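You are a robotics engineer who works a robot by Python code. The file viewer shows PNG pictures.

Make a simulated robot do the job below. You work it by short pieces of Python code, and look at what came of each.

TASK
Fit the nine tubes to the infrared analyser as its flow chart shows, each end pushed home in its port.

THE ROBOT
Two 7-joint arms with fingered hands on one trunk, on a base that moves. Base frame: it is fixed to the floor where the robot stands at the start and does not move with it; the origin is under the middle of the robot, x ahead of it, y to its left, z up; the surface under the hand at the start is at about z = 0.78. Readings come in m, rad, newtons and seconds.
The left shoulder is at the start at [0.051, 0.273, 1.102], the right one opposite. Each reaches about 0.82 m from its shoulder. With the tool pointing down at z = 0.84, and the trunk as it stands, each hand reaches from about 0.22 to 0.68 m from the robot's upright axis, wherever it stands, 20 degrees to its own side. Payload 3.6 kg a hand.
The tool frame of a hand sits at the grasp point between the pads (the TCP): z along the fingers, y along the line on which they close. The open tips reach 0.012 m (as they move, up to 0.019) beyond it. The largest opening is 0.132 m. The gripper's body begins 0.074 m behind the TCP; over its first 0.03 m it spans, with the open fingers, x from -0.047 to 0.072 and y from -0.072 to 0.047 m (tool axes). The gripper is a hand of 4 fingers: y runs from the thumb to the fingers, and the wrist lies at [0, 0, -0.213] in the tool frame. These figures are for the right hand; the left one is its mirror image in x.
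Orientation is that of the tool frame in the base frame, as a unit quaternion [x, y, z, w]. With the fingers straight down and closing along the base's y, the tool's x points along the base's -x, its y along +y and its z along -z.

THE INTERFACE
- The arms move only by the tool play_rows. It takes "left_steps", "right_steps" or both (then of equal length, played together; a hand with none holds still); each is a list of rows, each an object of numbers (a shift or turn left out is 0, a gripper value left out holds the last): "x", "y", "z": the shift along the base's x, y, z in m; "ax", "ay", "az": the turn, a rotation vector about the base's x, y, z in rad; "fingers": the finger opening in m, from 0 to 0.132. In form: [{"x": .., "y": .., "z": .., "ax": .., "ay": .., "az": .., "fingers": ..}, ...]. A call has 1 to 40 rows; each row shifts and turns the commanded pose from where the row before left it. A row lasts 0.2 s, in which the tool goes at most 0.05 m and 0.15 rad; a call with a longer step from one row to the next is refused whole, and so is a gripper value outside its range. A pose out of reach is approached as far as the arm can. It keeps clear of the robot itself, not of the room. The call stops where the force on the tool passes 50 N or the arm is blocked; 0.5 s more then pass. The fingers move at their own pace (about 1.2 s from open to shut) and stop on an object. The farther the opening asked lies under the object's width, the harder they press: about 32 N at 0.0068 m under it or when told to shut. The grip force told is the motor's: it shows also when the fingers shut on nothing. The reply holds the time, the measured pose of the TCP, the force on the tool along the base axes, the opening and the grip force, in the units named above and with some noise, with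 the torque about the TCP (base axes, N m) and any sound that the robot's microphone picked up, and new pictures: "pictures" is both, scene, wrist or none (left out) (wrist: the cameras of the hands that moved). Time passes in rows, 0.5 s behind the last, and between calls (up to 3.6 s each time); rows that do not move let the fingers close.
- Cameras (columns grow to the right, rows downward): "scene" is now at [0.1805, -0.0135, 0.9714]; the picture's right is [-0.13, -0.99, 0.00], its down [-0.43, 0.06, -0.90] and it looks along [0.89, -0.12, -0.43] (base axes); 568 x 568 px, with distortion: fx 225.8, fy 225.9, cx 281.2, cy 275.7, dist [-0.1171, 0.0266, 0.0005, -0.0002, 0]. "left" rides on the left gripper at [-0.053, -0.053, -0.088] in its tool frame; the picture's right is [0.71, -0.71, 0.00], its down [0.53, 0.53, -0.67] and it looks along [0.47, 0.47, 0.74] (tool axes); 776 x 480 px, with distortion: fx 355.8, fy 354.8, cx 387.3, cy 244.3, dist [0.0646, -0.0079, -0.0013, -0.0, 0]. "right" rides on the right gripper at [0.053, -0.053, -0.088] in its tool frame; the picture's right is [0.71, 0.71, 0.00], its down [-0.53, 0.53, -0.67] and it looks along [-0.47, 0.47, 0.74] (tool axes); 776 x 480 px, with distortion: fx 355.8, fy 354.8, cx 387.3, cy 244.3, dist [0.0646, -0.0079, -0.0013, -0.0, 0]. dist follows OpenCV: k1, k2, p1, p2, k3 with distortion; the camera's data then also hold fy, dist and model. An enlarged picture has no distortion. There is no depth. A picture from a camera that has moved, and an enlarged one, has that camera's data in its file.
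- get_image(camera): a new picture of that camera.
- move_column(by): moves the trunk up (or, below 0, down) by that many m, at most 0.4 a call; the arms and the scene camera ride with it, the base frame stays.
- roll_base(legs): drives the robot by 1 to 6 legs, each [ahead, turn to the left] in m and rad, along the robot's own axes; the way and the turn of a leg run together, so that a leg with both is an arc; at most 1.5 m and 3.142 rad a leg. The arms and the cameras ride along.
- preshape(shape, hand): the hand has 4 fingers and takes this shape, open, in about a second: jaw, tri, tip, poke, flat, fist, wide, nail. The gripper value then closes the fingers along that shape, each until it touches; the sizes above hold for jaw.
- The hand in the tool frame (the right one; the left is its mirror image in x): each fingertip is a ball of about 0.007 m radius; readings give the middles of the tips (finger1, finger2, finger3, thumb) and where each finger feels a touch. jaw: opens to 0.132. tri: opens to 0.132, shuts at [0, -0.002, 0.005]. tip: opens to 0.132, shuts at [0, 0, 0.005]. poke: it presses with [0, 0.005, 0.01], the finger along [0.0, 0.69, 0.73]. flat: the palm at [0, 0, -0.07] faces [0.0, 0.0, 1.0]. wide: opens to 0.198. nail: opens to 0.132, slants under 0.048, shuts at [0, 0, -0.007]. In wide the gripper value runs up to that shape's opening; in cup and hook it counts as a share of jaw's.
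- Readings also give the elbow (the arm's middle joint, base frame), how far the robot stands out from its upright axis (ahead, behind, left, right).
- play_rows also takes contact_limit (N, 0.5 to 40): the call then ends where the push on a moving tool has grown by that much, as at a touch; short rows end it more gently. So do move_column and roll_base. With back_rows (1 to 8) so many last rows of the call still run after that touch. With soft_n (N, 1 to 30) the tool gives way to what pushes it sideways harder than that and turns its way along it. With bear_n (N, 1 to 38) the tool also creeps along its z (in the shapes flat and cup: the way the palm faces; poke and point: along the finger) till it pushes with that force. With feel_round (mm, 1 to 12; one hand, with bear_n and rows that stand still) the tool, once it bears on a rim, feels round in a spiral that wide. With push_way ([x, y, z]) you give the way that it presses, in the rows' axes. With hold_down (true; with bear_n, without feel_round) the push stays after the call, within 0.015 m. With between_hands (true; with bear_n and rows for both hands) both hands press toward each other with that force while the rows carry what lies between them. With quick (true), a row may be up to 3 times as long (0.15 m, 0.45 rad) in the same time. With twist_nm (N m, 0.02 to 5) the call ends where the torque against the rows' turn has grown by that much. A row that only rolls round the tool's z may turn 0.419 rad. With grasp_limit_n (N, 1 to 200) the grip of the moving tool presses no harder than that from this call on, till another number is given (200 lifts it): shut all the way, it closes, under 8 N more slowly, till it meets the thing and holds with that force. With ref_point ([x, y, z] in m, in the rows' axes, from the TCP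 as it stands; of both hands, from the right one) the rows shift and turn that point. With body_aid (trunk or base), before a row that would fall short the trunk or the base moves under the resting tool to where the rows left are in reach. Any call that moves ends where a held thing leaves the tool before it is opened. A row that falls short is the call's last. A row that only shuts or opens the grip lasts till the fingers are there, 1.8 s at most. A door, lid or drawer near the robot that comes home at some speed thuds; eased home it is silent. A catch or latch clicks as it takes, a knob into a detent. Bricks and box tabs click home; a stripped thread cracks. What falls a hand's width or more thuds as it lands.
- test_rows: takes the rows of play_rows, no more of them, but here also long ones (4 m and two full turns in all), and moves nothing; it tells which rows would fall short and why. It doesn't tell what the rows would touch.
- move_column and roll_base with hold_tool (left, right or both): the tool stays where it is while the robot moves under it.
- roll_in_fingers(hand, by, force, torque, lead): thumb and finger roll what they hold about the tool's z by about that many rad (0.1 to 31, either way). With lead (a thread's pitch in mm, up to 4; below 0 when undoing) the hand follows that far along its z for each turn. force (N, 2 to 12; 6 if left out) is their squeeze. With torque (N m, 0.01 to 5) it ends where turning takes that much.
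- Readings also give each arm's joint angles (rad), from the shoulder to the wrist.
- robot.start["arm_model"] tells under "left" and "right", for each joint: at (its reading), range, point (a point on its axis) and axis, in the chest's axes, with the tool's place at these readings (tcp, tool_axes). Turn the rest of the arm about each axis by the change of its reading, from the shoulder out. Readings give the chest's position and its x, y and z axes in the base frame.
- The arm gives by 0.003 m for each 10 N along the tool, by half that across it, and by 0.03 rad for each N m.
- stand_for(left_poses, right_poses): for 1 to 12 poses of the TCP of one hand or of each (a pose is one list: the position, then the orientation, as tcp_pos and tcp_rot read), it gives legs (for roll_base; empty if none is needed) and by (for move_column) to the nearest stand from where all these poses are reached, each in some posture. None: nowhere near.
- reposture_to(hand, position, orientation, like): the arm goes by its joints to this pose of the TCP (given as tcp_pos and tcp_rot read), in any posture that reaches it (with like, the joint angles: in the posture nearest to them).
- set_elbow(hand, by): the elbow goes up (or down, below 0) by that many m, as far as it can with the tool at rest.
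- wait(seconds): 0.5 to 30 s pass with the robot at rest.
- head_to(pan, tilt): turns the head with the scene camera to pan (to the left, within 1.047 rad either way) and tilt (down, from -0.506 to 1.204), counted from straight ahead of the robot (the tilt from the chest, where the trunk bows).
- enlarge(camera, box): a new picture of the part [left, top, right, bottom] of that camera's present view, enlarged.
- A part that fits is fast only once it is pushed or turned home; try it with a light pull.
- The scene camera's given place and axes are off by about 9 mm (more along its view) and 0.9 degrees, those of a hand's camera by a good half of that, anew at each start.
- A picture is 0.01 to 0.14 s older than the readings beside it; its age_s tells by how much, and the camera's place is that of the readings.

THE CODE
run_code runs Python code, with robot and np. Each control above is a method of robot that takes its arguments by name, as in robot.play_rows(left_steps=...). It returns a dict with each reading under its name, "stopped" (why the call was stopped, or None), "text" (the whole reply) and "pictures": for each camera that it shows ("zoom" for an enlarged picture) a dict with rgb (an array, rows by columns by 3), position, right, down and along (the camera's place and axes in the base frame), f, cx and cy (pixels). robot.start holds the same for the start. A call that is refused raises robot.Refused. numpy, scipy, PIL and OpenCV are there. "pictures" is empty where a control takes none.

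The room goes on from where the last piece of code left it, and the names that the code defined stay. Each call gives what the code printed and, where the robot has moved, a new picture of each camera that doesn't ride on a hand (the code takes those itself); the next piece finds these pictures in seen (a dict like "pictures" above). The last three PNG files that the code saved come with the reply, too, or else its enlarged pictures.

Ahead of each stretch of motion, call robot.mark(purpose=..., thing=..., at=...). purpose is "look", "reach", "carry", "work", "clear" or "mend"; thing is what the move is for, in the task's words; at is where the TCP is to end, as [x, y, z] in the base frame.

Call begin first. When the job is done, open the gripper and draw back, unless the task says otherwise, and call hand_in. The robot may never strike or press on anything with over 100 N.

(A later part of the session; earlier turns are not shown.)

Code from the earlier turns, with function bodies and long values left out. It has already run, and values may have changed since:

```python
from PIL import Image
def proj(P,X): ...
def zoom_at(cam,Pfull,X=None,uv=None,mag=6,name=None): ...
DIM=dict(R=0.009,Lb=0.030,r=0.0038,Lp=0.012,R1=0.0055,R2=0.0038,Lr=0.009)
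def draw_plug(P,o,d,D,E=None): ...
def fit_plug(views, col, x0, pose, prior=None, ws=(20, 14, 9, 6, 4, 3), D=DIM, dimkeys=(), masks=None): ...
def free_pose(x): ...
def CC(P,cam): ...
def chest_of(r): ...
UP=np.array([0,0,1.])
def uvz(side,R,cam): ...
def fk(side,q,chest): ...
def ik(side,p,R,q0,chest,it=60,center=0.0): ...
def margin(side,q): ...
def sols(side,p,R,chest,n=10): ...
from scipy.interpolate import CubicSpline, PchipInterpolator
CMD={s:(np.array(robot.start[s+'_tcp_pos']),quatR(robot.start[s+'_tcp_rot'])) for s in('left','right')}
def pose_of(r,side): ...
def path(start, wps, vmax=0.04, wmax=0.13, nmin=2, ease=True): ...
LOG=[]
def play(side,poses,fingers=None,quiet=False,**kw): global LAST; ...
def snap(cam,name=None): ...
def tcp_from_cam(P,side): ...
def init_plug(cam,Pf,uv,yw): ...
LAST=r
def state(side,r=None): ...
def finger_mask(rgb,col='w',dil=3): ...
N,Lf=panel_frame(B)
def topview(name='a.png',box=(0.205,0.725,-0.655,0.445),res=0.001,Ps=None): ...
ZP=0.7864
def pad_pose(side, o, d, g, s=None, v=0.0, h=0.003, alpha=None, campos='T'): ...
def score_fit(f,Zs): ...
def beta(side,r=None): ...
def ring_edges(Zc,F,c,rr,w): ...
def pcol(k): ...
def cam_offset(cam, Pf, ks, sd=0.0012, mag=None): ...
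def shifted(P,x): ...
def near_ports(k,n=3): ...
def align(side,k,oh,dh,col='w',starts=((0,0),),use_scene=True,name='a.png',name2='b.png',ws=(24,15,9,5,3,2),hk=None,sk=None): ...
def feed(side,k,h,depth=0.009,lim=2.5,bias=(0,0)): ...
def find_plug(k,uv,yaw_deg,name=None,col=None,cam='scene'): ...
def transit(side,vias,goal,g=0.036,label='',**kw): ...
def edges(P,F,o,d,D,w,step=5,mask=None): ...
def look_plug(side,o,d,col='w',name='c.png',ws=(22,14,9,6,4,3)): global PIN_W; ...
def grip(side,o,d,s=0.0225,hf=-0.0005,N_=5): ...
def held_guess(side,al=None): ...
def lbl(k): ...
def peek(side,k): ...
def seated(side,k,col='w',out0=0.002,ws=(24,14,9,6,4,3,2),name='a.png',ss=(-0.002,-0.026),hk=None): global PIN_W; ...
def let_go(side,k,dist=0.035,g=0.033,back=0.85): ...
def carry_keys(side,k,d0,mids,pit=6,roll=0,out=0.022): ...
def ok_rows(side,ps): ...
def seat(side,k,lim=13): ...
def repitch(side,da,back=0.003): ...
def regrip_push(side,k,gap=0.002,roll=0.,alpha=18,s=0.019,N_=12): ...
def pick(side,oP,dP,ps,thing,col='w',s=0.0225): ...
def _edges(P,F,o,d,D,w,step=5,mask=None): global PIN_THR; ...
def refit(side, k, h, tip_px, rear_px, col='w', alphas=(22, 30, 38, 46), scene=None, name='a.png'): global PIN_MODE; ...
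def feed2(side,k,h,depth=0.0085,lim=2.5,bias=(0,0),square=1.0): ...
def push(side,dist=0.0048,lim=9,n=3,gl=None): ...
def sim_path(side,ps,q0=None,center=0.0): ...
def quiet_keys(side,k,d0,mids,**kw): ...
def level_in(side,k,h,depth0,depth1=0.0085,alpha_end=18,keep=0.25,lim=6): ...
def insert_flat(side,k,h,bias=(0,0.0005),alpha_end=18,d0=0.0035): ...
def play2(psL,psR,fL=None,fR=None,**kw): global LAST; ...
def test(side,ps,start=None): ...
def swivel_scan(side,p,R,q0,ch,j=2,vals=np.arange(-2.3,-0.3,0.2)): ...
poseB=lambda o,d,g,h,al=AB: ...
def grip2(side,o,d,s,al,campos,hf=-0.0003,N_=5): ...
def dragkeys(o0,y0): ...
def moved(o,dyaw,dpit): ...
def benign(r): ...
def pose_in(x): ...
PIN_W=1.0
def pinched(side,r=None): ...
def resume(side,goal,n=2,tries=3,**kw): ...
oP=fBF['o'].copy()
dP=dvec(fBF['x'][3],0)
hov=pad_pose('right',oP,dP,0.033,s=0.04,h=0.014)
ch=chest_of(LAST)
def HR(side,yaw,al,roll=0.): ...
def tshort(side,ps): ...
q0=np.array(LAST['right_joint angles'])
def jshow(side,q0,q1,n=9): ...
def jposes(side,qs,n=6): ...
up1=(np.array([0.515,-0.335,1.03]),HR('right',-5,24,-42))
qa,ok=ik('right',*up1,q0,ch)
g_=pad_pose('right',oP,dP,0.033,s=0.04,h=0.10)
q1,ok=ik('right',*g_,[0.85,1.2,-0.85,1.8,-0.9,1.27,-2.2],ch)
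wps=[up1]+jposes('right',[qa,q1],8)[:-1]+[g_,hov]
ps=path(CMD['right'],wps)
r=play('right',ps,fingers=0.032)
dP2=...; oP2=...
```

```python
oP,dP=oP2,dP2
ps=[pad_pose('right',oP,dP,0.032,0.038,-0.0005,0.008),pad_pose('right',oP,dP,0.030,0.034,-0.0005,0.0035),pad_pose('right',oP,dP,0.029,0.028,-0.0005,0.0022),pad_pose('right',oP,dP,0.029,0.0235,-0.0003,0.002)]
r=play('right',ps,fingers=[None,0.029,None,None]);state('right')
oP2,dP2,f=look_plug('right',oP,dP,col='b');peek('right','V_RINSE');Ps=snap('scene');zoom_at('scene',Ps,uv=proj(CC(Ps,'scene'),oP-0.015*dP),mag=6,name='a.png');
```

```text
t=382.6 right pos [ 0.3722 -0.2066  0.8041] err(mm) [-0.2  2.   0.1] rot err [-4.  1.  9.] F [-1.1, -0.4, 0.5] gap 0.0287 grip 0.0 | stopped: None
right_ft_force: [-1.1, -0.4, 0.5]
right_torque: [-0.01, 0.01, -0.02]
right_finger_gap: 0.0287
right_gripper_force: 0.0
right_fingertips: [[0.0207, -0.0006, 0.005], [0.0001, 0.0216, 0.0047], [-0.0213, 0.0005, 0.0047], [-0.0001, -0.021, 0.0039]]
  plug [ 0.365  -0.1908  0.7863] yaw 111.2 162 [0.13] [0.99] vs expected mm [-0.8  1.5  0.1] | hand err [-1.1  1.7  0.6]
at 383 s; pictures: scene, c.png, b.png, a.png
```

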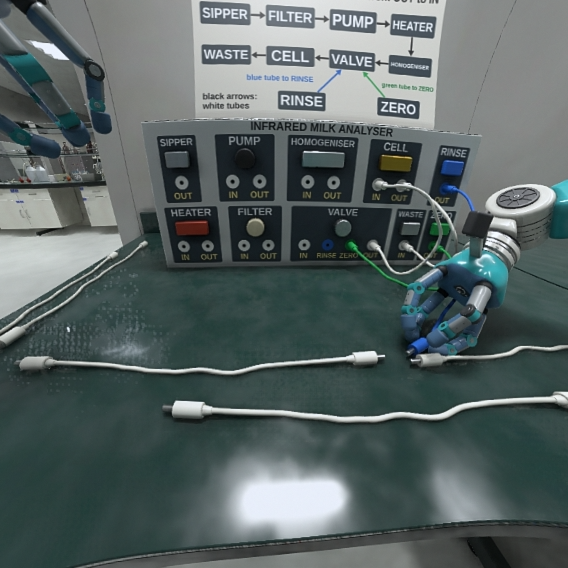

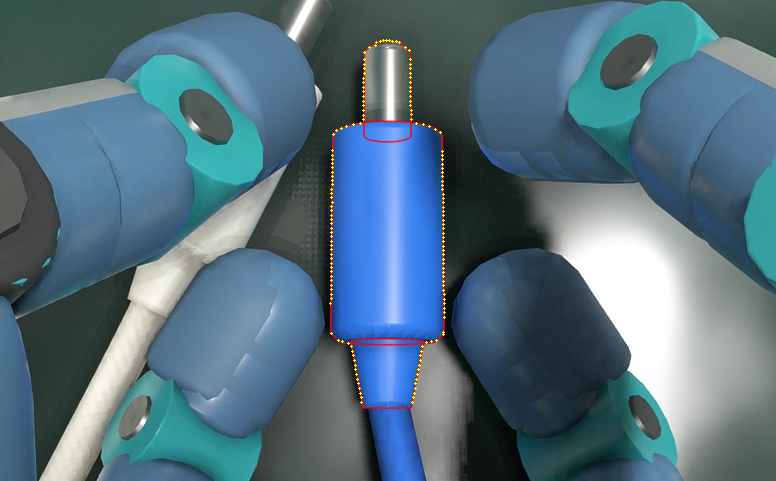

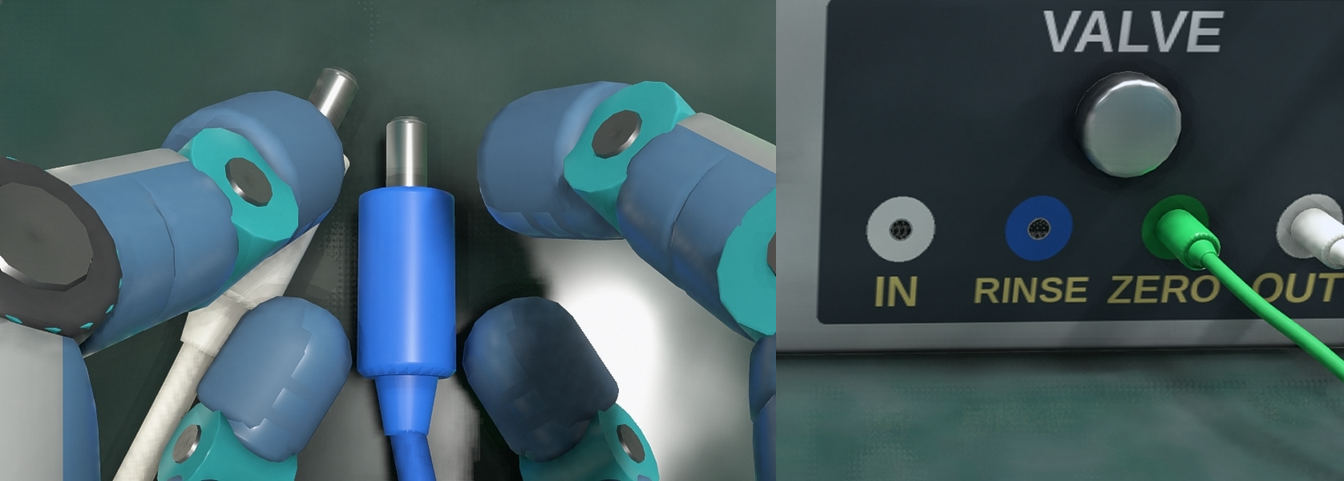

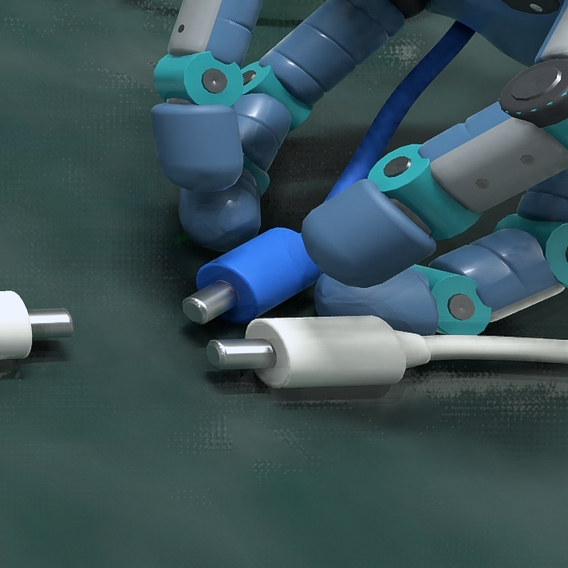

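```python
oP,dP=oP2,dP2;hf=-0.001
W=[(0.026,0.026,0.001),(0.022,0.022,0.0008+hf),(0.018,0.019,0.0003+hf),(0.0,0.017,hf)]
ps=[pad_pose('right',oP,dP,gp,0.0222,0,h_) for g,gp,h_ in W];ps.append(ps[-1])
r=play('right',ps,fingers=[w[0] for w in W]+[0.0],grasp_limit_n=5);beta('right');state('right')
P=snap('right');Z=zoom_at('right',P,uv=(388,255),mag=3);Ps=snap('scene');Image.fromarray(np.hstack([Z['rgb'][:,138:638],zoom_at('scene',Ps,uv=proj(CC(Ps,'scene'),oP-0.015*dP),mag=6)['rgb'][43:524]])).save('b.png')
mids=[((0.40,-0.165,0.835),92,4,-4),((0.455,-0.125,0.85),52,6,-12),((0.535,-0.135,0.838),14,4,-20)]
ps,oh,dh=carry_keys('right','V_RINSE',dP,mids,pit=2,roll=-20);print(sim_path('right',ps)[::3].round(2))
```

```text
t=384.3 right pos [ 0.372  -0.2085  0.7995] err(mm) [ 0.2 -0.1  1.7] rot err [ 6. -4. -1.] F [-0.3, 0.2, 6.6] gap 0.0237 grip 5.0 | stopped: None
    right_touch: [-, [-0.0031, 0.0129, 0.0039], [-0.0126, 0.0039, 0.0043], -]
[(1, 'tip u,z', np.float64(-11.2), np.float64(3.5), 'touch', np.float64(-11.3), np.float64(3.9)), (2, 'tip u,z', np.float64(-11.2), np.float64(4.0), 'touch', np.float64(-11.7), np.float64(4.3))]
right_ft_force: [-0.3, 0.2, 6.6]
right_torque: [-0.1, -0.03, 0.0]
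right_finger_gap: 0.0237
right_gripper_force: 5.0
right_fingertips: [[0.0112, -0.0005, 0.0019], [-0.0002, 0.0157, 0.0035], [-0.0158, 0.0001, 0.004], [0.0004, -0.0137, 0.0036]]
right_touch: [-, [-0.0031, 0.0129, 0.0039], [-0.0126, 0.0039, 0.0043], -]
n 19 wrist min z 0.939, min to panel 0.185 | palm min z 0.861 | cam min z 0.939, to panel 0.084
every row is in reach
[[ 1.07  1.26 -1.38  1.79 -0.66  1.01 -2.48  1.  ]
 [ 1.05  1.35 -1.35  1.98 -0.64  0.62 -2.3   1.  ]
 [ 1.43  1.36 -1.84  2.21 -0.89 -0.04 -1.85  1.  ]
 [ 1.83  1.05 -2.32  2.34 -0.44 -0.76 -1.92  1.  ]
 [ 1.85  0.8  -2.24  2.31  0.01 -1.19 -1.95  1.  ]
 [ 1.84  0.61 -2.12  2.06  0.44 -1.35 -1.94  1.  ]
 [ 1.8   0.54 -2.07  1.78  0.67 -1.32 -2.01  1.  ]]
at 387 s; pictures: scene, b.png
```

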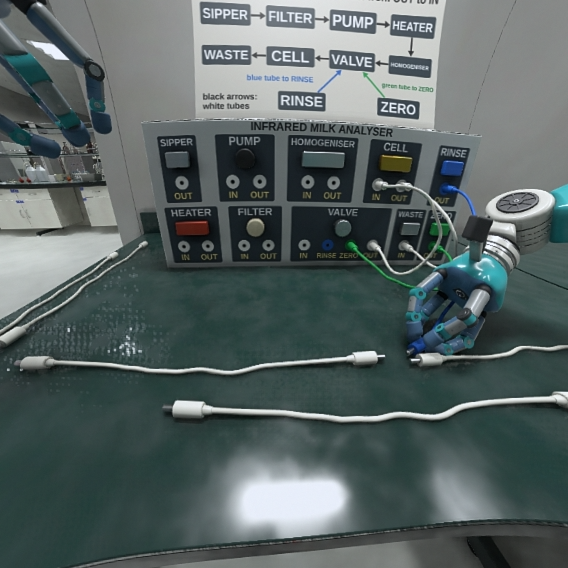

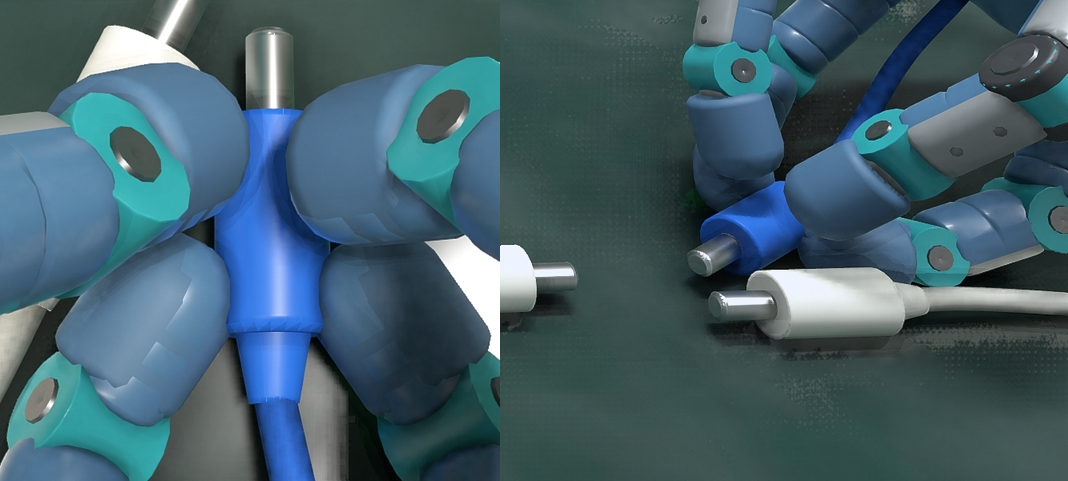

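```python
mids=[((0.398,-0.175,0.835),92,2,-4),((0.455,-0.152,0.848),52,4,-12),((0.535,-0.15,0.838),12,2,-20)]
ps,oh,dh=carry_keys('right','V_RINSE',dP,mids,pit=0,roll=-20)
if ok_rows('right',ps):
    robot.mark(purpose='carry',thing='blue tube to VALVE RINSE',at=ps[-1][0].tolist())
    r=play('right',ps,grasp_limit_n=9);beta('right');print(r['right_joint angles'])
    snap('right','c.png')
    if not r['stopped']:
        h=align('right','V_RINSE',oh,dh,col='b',starts=((0,0),(0,8),(-8,8),(8,8)),hk=['V_RINSE','V_IN'],sk=['HOM_IN','FIL_OUT','PUMP_OUT'],use_scene=False,name2=None)
```

```text
n 19 wrist min z 0.939, min to panel 0.185 | palm min z 0.861 | cam min z 0.939, to panel 0.080
every row is in reach
t=394.2 right pos [ 0.581  -0.1567  0.8395] err(mm) [ 0.8 -1.6 -1.6] rot err [-2.  0. -2.] F [-0.3, -0.8, 0.1] gap 0.0228 grip 8.8 | stopped: None
    right_touch: [-, [-0.0046, 0.0144, 0.0054], [-0.0127, 0.0047, 0.0047], -]
[(1, 'tip u,z', np.float64(-10.8), np.float64(3.0), 'touch', np.float64(-13.4), np.float64(5.4)), (2, 'tip u,z', np.float64(-10.7), np.float64(3.2), 'touch', np.float64(-12.3), np.float64(4.7))]
[1.758, 0.586, -1.984, 1.785, 0.674, -1.342, -2.1]
  right panel seen off (out,left,up) [-0.79  0.13  0.19] inliers {'V_RINSE': 120, 'V_IN': 117}
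  scene panel seen off (out,left,up) [-0.04 -0.01  0.  ] inliers {'HOM_IN': 48, 'FIL_OUT': 120, 'PUMP_OUT': 120}
  starts [(78, [3.8, 8.5]), (78, [3.8, 8.5]), (38, [7.3, 9.3]), (32, [2.8, -1.2])]
  plug yaw,pitch to port [7.4 8.5] n [46, 54] [0.07, 0.5] [0.93, 0.98] | in hand [ 2.2  1.4 20. ] alpha 47.3 yaw 3.9 s 21.1 n 2.3
  TIP (out,left,up) mm [21.7   2.32  2.67]
at 401 s; pictures: scene, c.png, a.png
```

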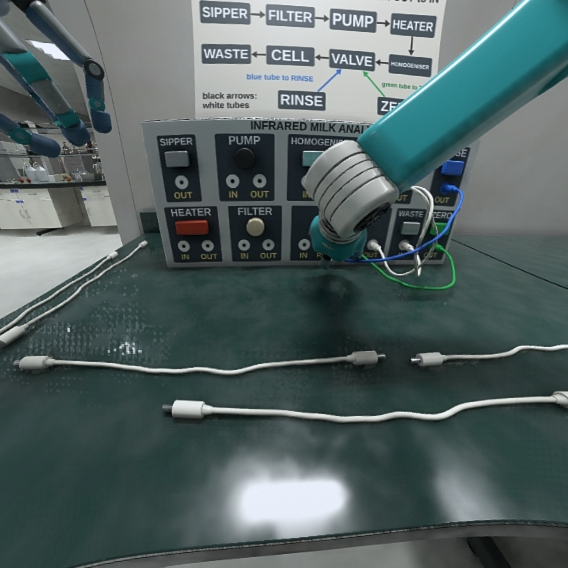

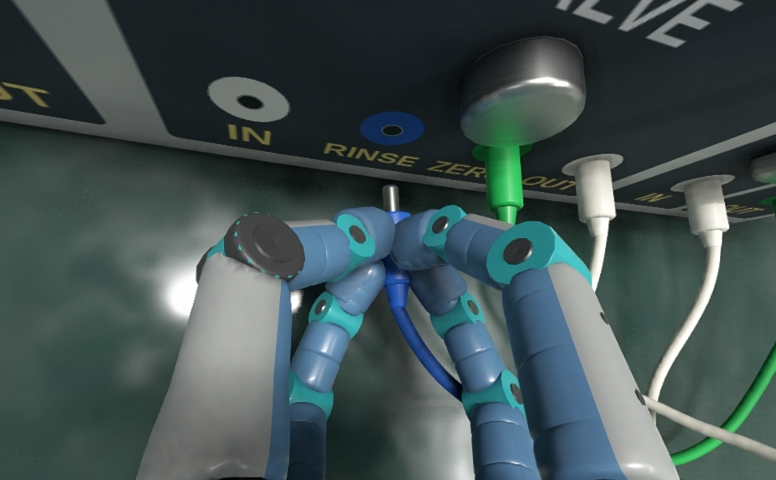

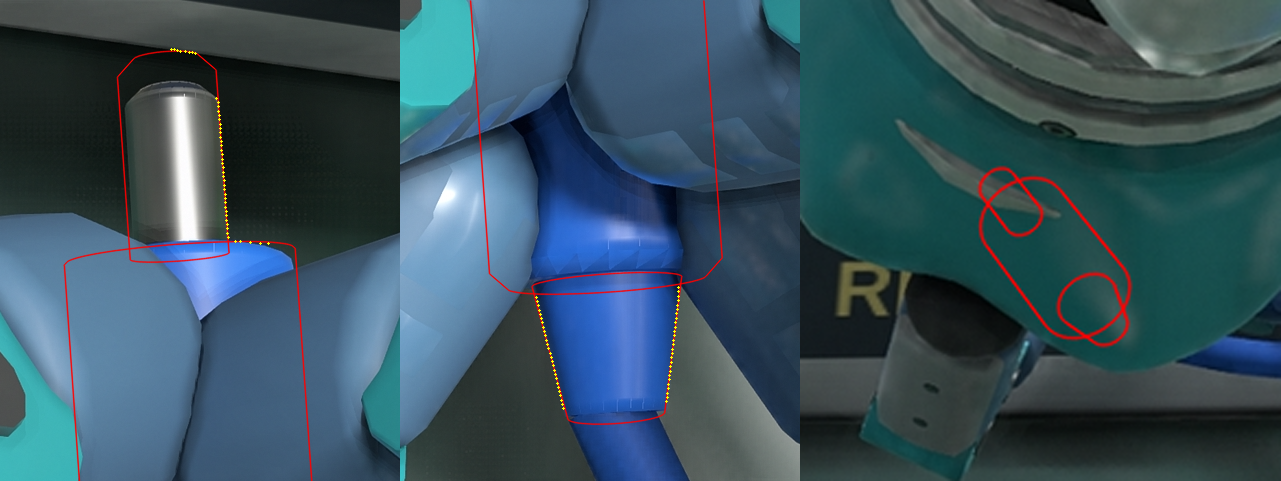

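```python
h=refit('right','V_RINSE',h,(172,81),(616,408),col='b',alphas=(28,36,44))
```

```text
starts [(122, [3.1, -1.3], [21.1, -0.6, -4.1]), (119, [4.5, 2.3], [21.3, -0.2, -3.3]), (95, [0.0, -8.8], [21.0, -0.9, -4.8])]
  n [92, 47] [0.16, 0.32] [1.0, 0.91] alpha 36.6 yaw 3.3 s 21.6 n 3.5 TIP [21.05 -0.58 -4.12]
at 403 s; pictures: a.png
```

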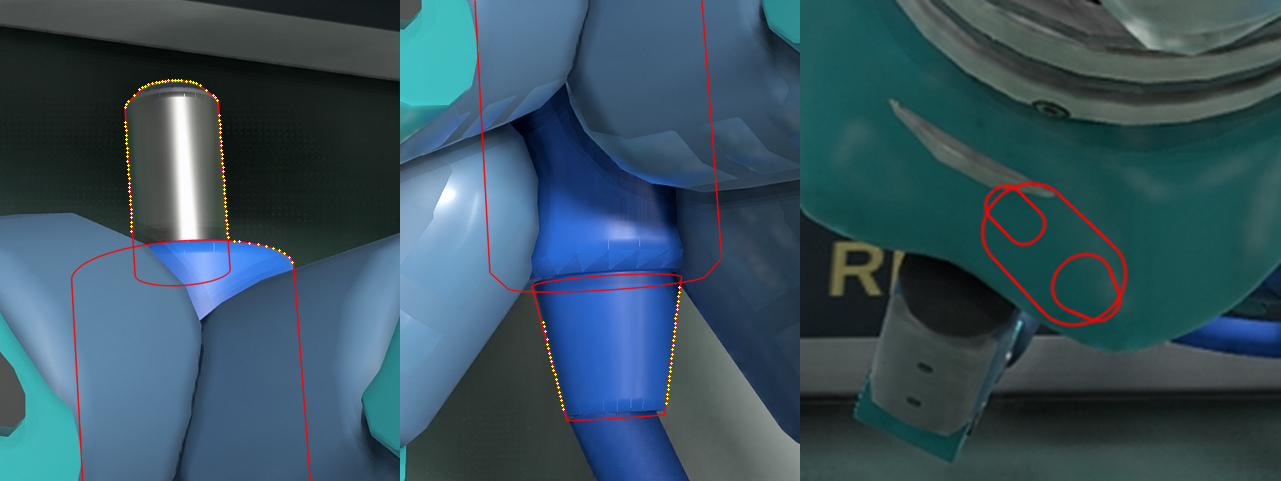

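```python
ok=insert_flat('right','V_RINSE',h,bias=(0,0.0),alpha_end=16);print(ok);peek('right','V_RINSE')
```

```text
t=405.1 right pos [ 0.6059 -0.1578  0.8447] err(mm) [-0.3 -0.4  0.2] rot err [ 1.  3. -3.] F [-0.7, -1.4, 0.4] gap 0.0228 grip 9.2 | stopped: None
    right_touch: [-, [-0.0049, 0.0139, 0.0052], [-0.0123, 0.0036, 0.0043], -]
  pin depth by travel: 3.2 mm
  level: lateral [ 0.1  1.3 -0.6] pitch by 20.8
t=407.3 right pos [ 0.6061 -0.156   0.8444] err(mm) [-0.9  0.   0.2] rot err [ 2.  1. -3.] F [-0.1, -0.2, 0.7] gap 0.0097 grip 0.1 | stopped: None
no touch
t=408.6 right pos [ 0.6142 -0.1564  0.8449] err(mm) [-0.3  0.1  0.7] rot err [ 2.  2. -5.] F [-0.7, 0.0, 0.2] gap 0.0 grip 10.0 | stopped: None
  no snap
no touch
False
at 409 s; pictures: scene, b.png
```

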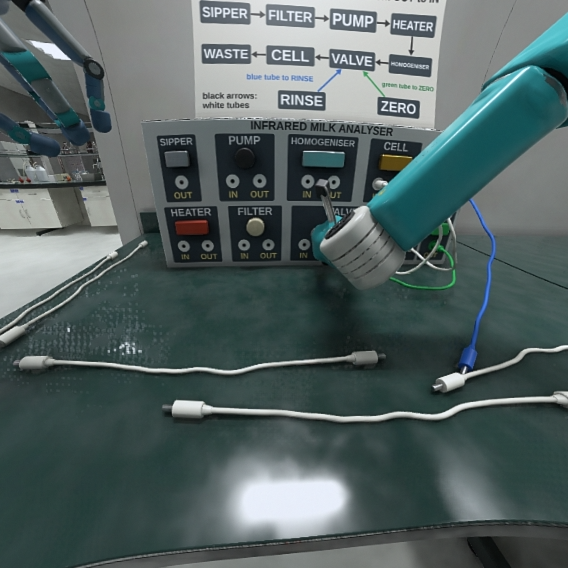

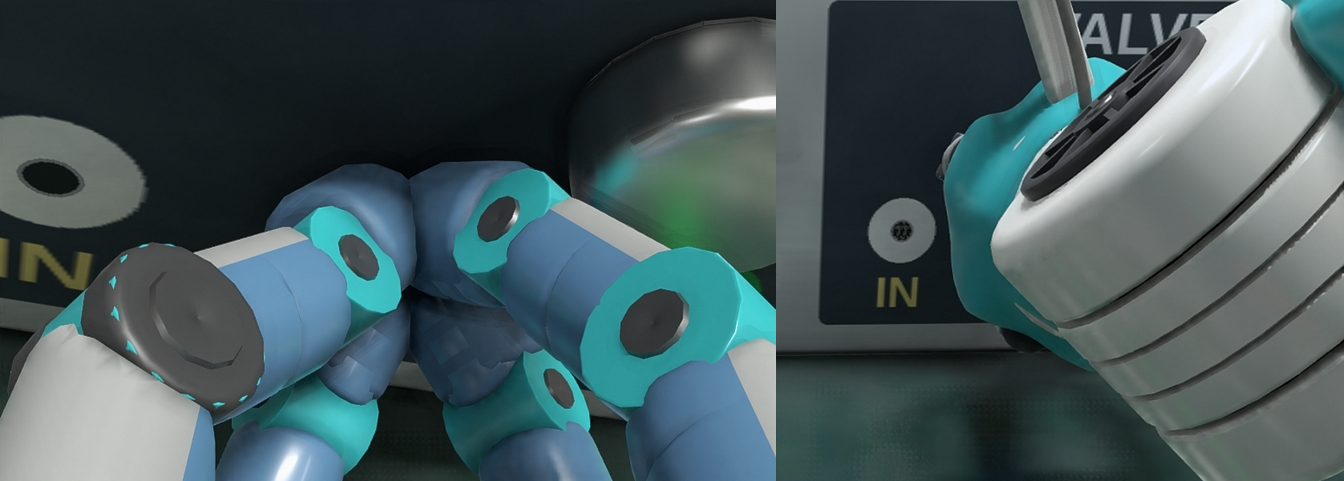

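```python
for l in LOG[-3:]: print([x for x in l['text'].split('\n') if any(w in x for w in('heard','time','stopped','right_touch'))])
Ps=snap('scene');Z=zoom_at('scene',Ps,uv=(465,368),mag=6);Zc=CC(Z,'scene')
res=[]
for yw in (135,150,165):
    o0,d0=init_plug('scene',Ps,(468,357),np.radians(yw))
    f=fit_plug([Zc],'b',np.r_[o0,np.radians(yw),0],free_pose,prior=lambda x:np.array([(x[2]-ZP)/0.002,(x[4])/0.15,(x[3]-np.radians(yw))/0.3]),ws=(20,14,9,6,4,3));print(f['o'],np.degrees(f['x'][3:]),f['med'],f['inl']);res.append((score_fit(f,[Zc]),f))
fBF=f=max(res,key=lambda t:t[0])[1];im=draw_plug(Zc,f['o'],f['d'],DIM,f['Es'][0][1]);Image.fromarray(im).resize((1136,1136),Image.LANCZOS).save('a.png')
o3,d3=find_plug('T3L',(451,382),110);topview('b.png');
```

```text
['time: 405.1', 'right_touch: [-, [-0.0049, 0.0139, 0.0052], [-0.0123, 0.0036, 0.0043], -]']
['time: 407.3']
['time: 408.6']
[ 0.3311 -0.2372  0.7868] [126.9875  -8.3307] [0.23] [0.78]
[ 0.3279 -0.2394  0.7869] [137.4944  -8.992 ] [0.88] [0.63]
[ 0.3263 -0.2494  0.7866] [155.6205  -3.4842] [0.96] [0.57]
T3L o [ 0.314  -0.1897  0.7865] yaw,pitch [97.2 -0.2] [0.1] [1.0] moved(mm) [2.8 2.1 0.2]
at 409 s; pictures: a.png, b.png
```

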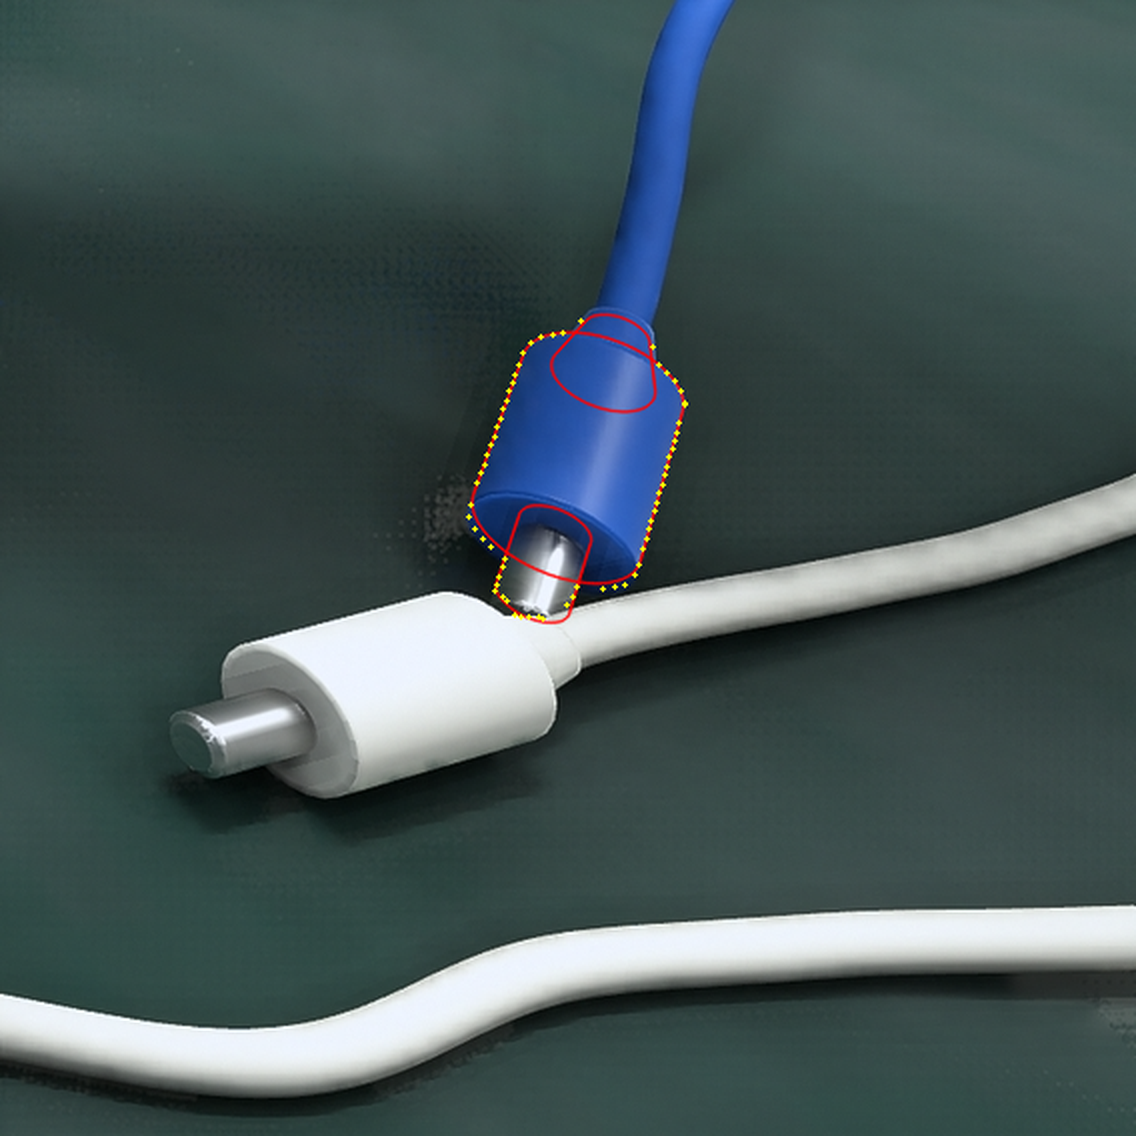

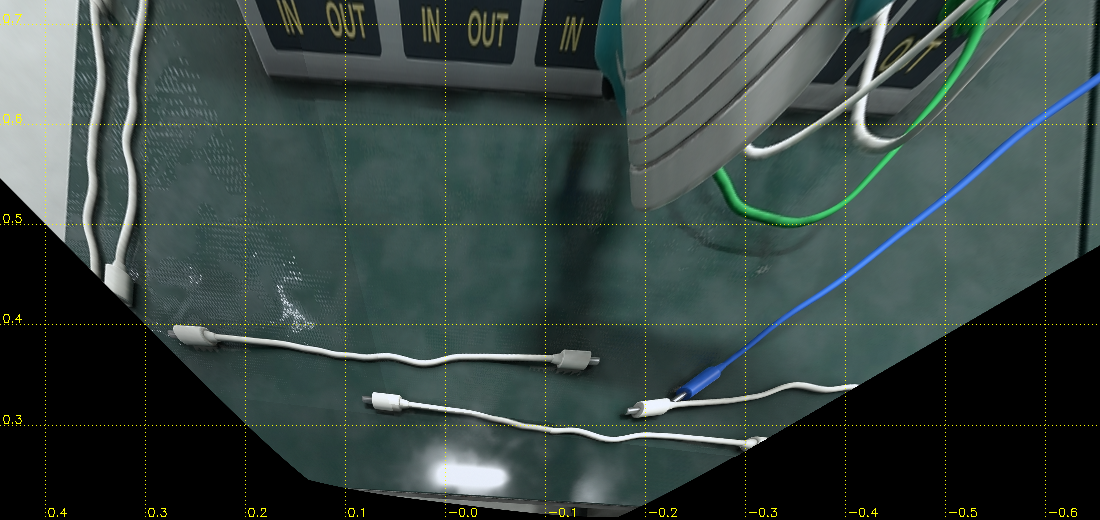

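```python
res=[]
for yw,pt_ in ((125,-15),(122,-20),(125,-24)):
    f=fit_plug([Zc],'b',np.r_[0.331,-0.237,0.7868,np.radians(yw),np.radians(pt_)],free_pose,prior=lambda x:np.array([(x[2]-0.7865)/0.002,(x[4]-np.radians(pt_))/0.3,(x[3]-np.radians(yw))/0.3]),ws=(12,8,6,4,3,2));print(f['o'],np.degrees(f['x'][3:]),f['med'],f['inl']);res.append((score_fit(f,[Zc]),f))
fBF=f=max(res,key=lambda t:t[0])[1];im=draw_plug(Zc,f['o'],f['d'],DIM,f['Es'][0][1]);Image.fromarray(im[100:400,130:430]).resize((900,900),Image.LANCZOS).save('a.png')
oP,dP=f['o'],f['d']
hov=pad_pose('right',oP,dP,0.033,s=0.026,h=0.018)
p0,R0=CMD['right'];ch=chest_of(LAST);print(LAST['right_joint angles']);print([(q.round(2).tolist(),round(margin('right',q),2)) for q in sols('right',*hov,ch,n=12)])
ps=transit('right',[(p0-0.04*N+0.01*UP,0.03),((0.49,-0.15,0.90),0.3),((0.39,-0.20,0.90),0.8)],hov);print(sim_path('right',ps)[::2].round(2))
```

```text
[ 0.3305 -0.2367  0.7851] [127.8505 -15.1056] [0.08] [0.98]
[ 0.3305 -0.2367  0.7851] [127.8518 -15.1221] [0.08] [1.0]
[ 0.3305 -0.2368  0.7851] [127.8535 -15.1379] [0.08] [1.0]
[1.679, 0.536, -2.101, 1.724, 0.236, -1.431, -1.906]
[([0.92, 1.27, -1.03, 1.94, 2.06, -1.32, 0.83], 0.58), ([0.95, 1.29, -1.08, 1.94, -1.07, 1.3, -2.32], 0.58), ([1.89, -0.3, 2.35, 1.93, 1.45, 1.82, 2.0], 0.1), ([1.87, -0.31, 2.33, 1.93, -1.68, -1.83, -1.14], 0.09)]
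n 20 wrist min z 0.905, min to panel 0.200 | palm min z 0.870 | cam min z 0.950, to panel 0.108
every row is in reach
[[ 1.69  0.55 -2.11  1.81  0.22 -1.46 -1.9   1.  ]
 [ 1.8   0.68 -2.18  2.1   0.12 -1.42 -1.94  1.  ]
 [ 1.93  0.83 -2.26  2.28  0.01 -1.2  -2.01  1.  ]
 [ 2.02  0.97 -2.35  2.35 -0.12 -0.92 -2.09  1.  ]
 [ 2.08  1.09 -2.42  2.34 -0.27 -0.58 -2.15  1.  ]
 [ 2.11  1.22 -2.42  2.29 -0.42 -0.21 -2.18  1.  ]
 [ 2.04  1.32 -2.31  2.2  -0.52  0.18 -2.24  1.  ]
 [ 1.98  1.37 -2.2   2.11 -0.52  0.52 -2.38  1.  ]
 [ 1.9   1.34 -2.17  2.03 -0.53  0.76 -2.54  1.  ]
 [ 1.79  1.27 -2.18  1.95 -0.57  0.88 -2.71  1.  ]]
at 409 s; pictures: scene, a.png
```

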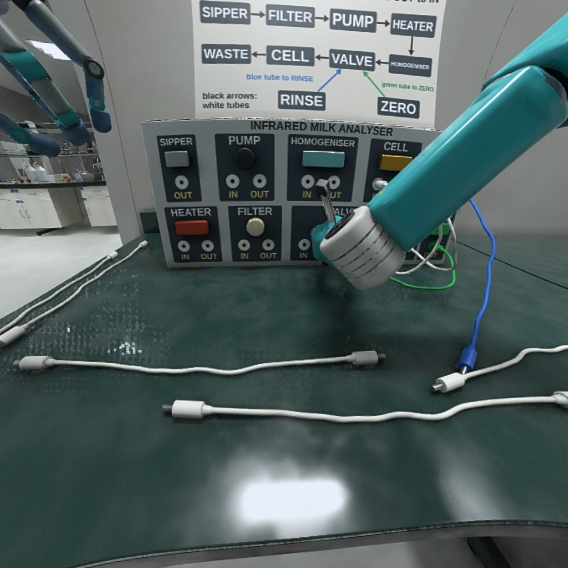

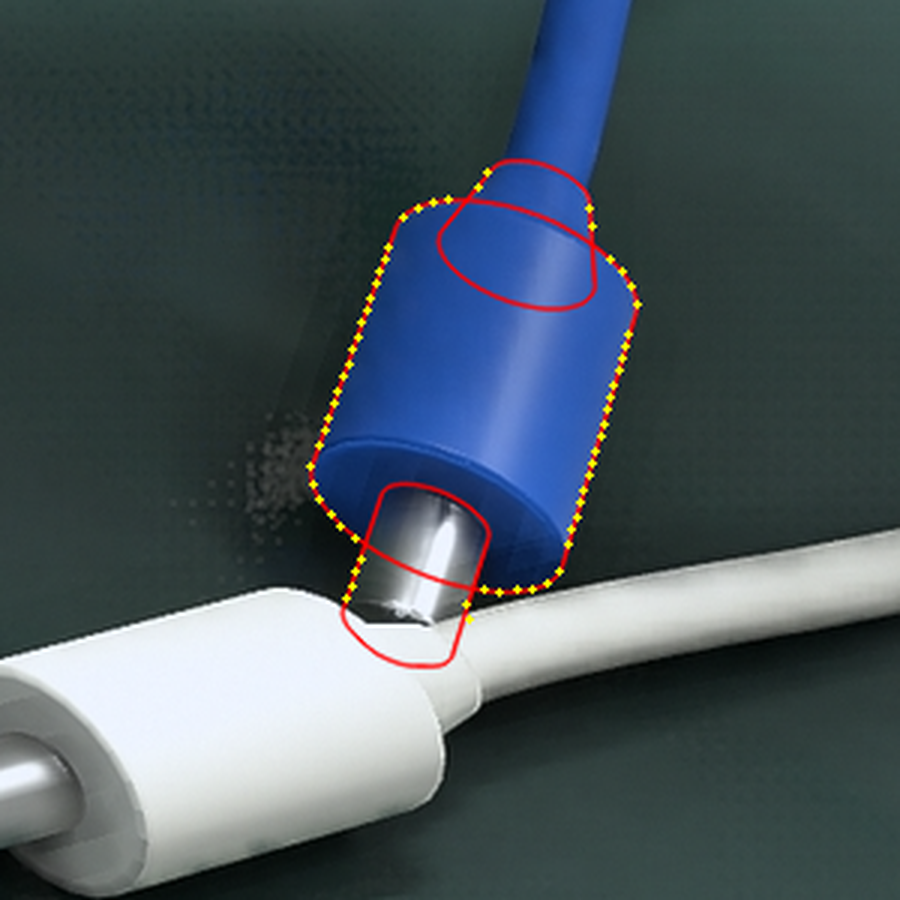

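```python
def look2(side,o,d,col='w',name='c.png',ws=(26,14,9,6,4,3,2),scene=True,zsd=0.0015):
    global PIN_W
    P=snap(side);pt,Rt=tcp_from_cam(P,side);pr=pose_of(LAST,side)[0];xo=0.5*(pt-pr) if np.linalg.norm(pt-pr)<0.006 else np.zeros(3)
    Z=zoom_at(side,P,uv=proj(shifted(CC(P,side),xo),o-0.012*d),mag=3.5);Zc=shifted(CC(Z,side),xo);yw=np.arctan2(d[1],d[0]);pit=np.arcsin(d[2]);PIN_W=0.3
    try: f=fit_plug([Zc],col,np.r_[o,yw,pit],free_pose,prior=lambda x:np.array([(x[2]-o[2])/zsd,(x[4]-pit)/0.05,(x[3]-yw)/0.2]),ws=ws,masks=[finger_mask(Z['rgb'],col,3)])
    finally: PIN_W=1.0
    print('  plug',f['o'],'yaw,pitch',np.degrees(f['x'][3:]).round(1),len(f['Es'][0][0]),f['med'],f['inl'],'vs expected mm',((f['o']-o)*1000).round(1),'| hand err',((pt-xo-CMD[side][0])*1000).round(1))
    im=draw_plug(Zc,f['o'],f['d'],DIM,f['Es'][0][1])
    if scene:
        Ps=snap('scene');Zs=CC(zoom_at('scene',Ps,uv=proj(CC(Ps,'scene'),o-0.012*d),mag=6),'scene');im=np.hstack([im,draw_plug(Zs,f['o'],f['d'],DIM)[43:524]])
    Image.fromarray(im).save(name);CMD[side]=(pt-xo,Rt);return f['o'],f['d'],f
robot.mark(purpose='mend',thing='blue tube, end for VALVE RINSE',at=pad_pose('right',oP,dP,0.017,h=0)[0].tolist())
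r=play('right',ps,fingers=[None,None]+[0.032]*(len(ps)-2));print(r['right_joint angles'])
if not r['stopped']: oP2,dP2,f=look2('right',oP,dP,col='b')
```

```text
t=413.1 right pos [ 0.3398 -0.2473  0.8252] err(mm) [0.6 0.6 0.7] rot err [ 1. -1.  0.] F [-0.1, -0.2, 0.0] gap 0.0324 grip 0.1 | stopped: None
[1.695, 1.302, -2.054, 1.95, -0.663, 0.946, -2.655]
  plug [ 0.3304 -0.2357  0.7861] yaw,pitch [127.8 -15.5] 137 [0.16] [0.99] vs expected mm [-0.1  1.   1. ] | hand err [0.1 0.3 0.6]
at 413 s; pictures: scene, c.png
```

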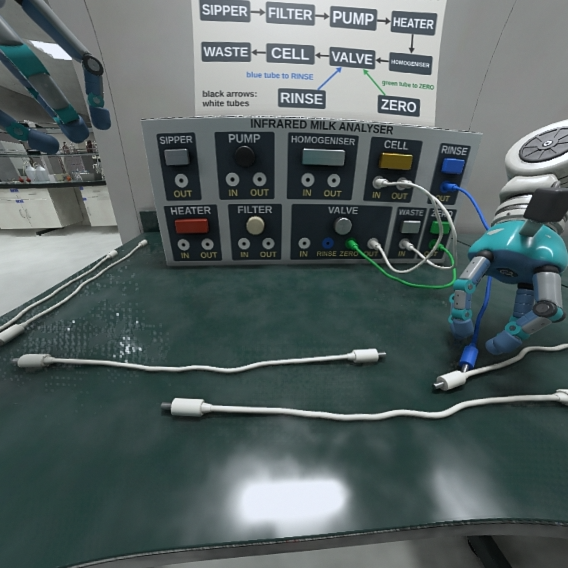

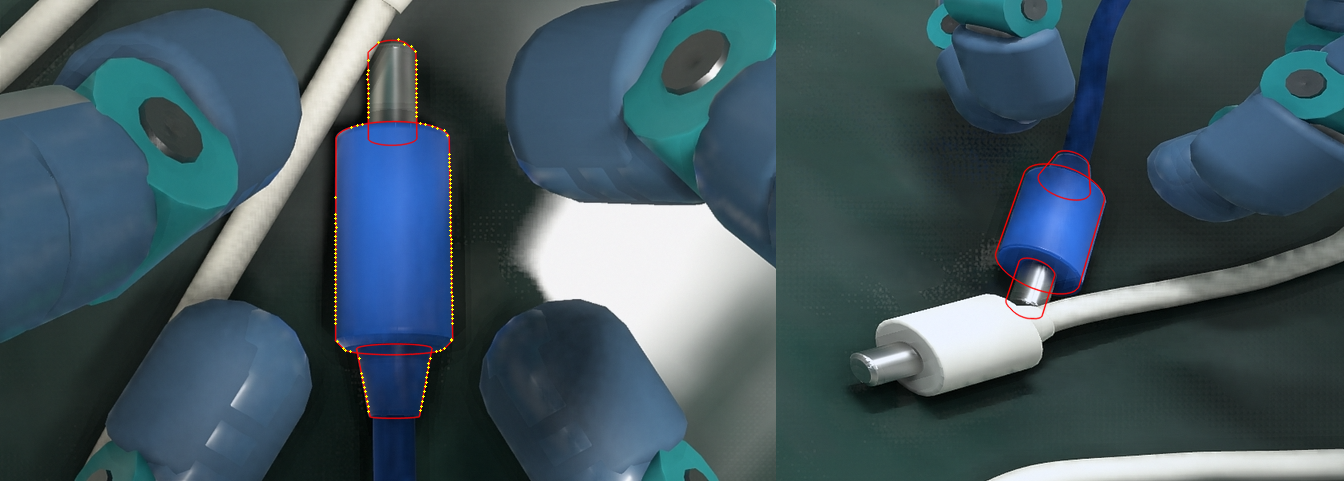

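```python
oP,dP=oP2,dP2;hf=-0.0015
W=[(0.032,0.032,0.010),(0.029,0.029,0.004),(0.027,0.027,0.0005),(0.026,0.026,hf),(0.022,0.022,hf),(0.018,0.019,hf),(0.0,0.017,hf)]
ps=[pad_pose('right',oP,dP,gp,0.0215,0,h_) for g,gp,h_ in W];ps.append(ps[-1])
r=play('right',ps,fingers=[None,0.029,None,0.026,0.022,0.018,0.0,0.0],grasp_limit_n=5);beta('right');state('right')
P=snap('right');Z=zoom_at('right',P,uv=(388,255),mag=3);Ps=snap('scene');Image.fromarray(np.hstack([Z['rgb'][:,138:638],zoom_at('scene',Ps,uv=proj(CC(Ps,'scene'),oP-0.015*dP),mag=6)['rgb'][43:524]])).save('b.png')
```

```text
t=419.6 right pos [ 0.3389 -0.2473  0.8012] err(mm) [-0.2 -0.4 -0.3] rot err [-3. -3.  2.] F [0.2, -0.1, 0.6] gap 0.0258 grip 5.3 | stopped: None
    right_touch: [-, [-0.0042, 0.0128, 0.0044], [-0.0141, 0.0039, 0.0049], -]
[(1, 'tip u,z', np.float64(-11.2), np.float64(4.0), 'touch', np.float64(-12.0), np.float64(4.4)), (2, 'tip u,z', np.float64(-12.2), np.float64(3.8), 'touch', np.float64(-12.7), np.float64(4.9))]
right_ft_force: [0.2, -0.1, 0.6]
right_torque: [0.0, -0.01, 0.0]
right_finger_gap: 0.0258
right_gripper_force: 5.3
right_fingertips: [[0.013, 0.0, 0.0021], [0.0004, 0.0163, 0.004], [-0.0159, 0.0013, 0.0038], [-0.0008, -0.015, 0.0039]]
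right_touch: [-, [-0.0042, 0.0128, 0.0044], [-0.0141, 0.0039, 0.0049], -]
at 422 s; pictures: scene, b.png
```

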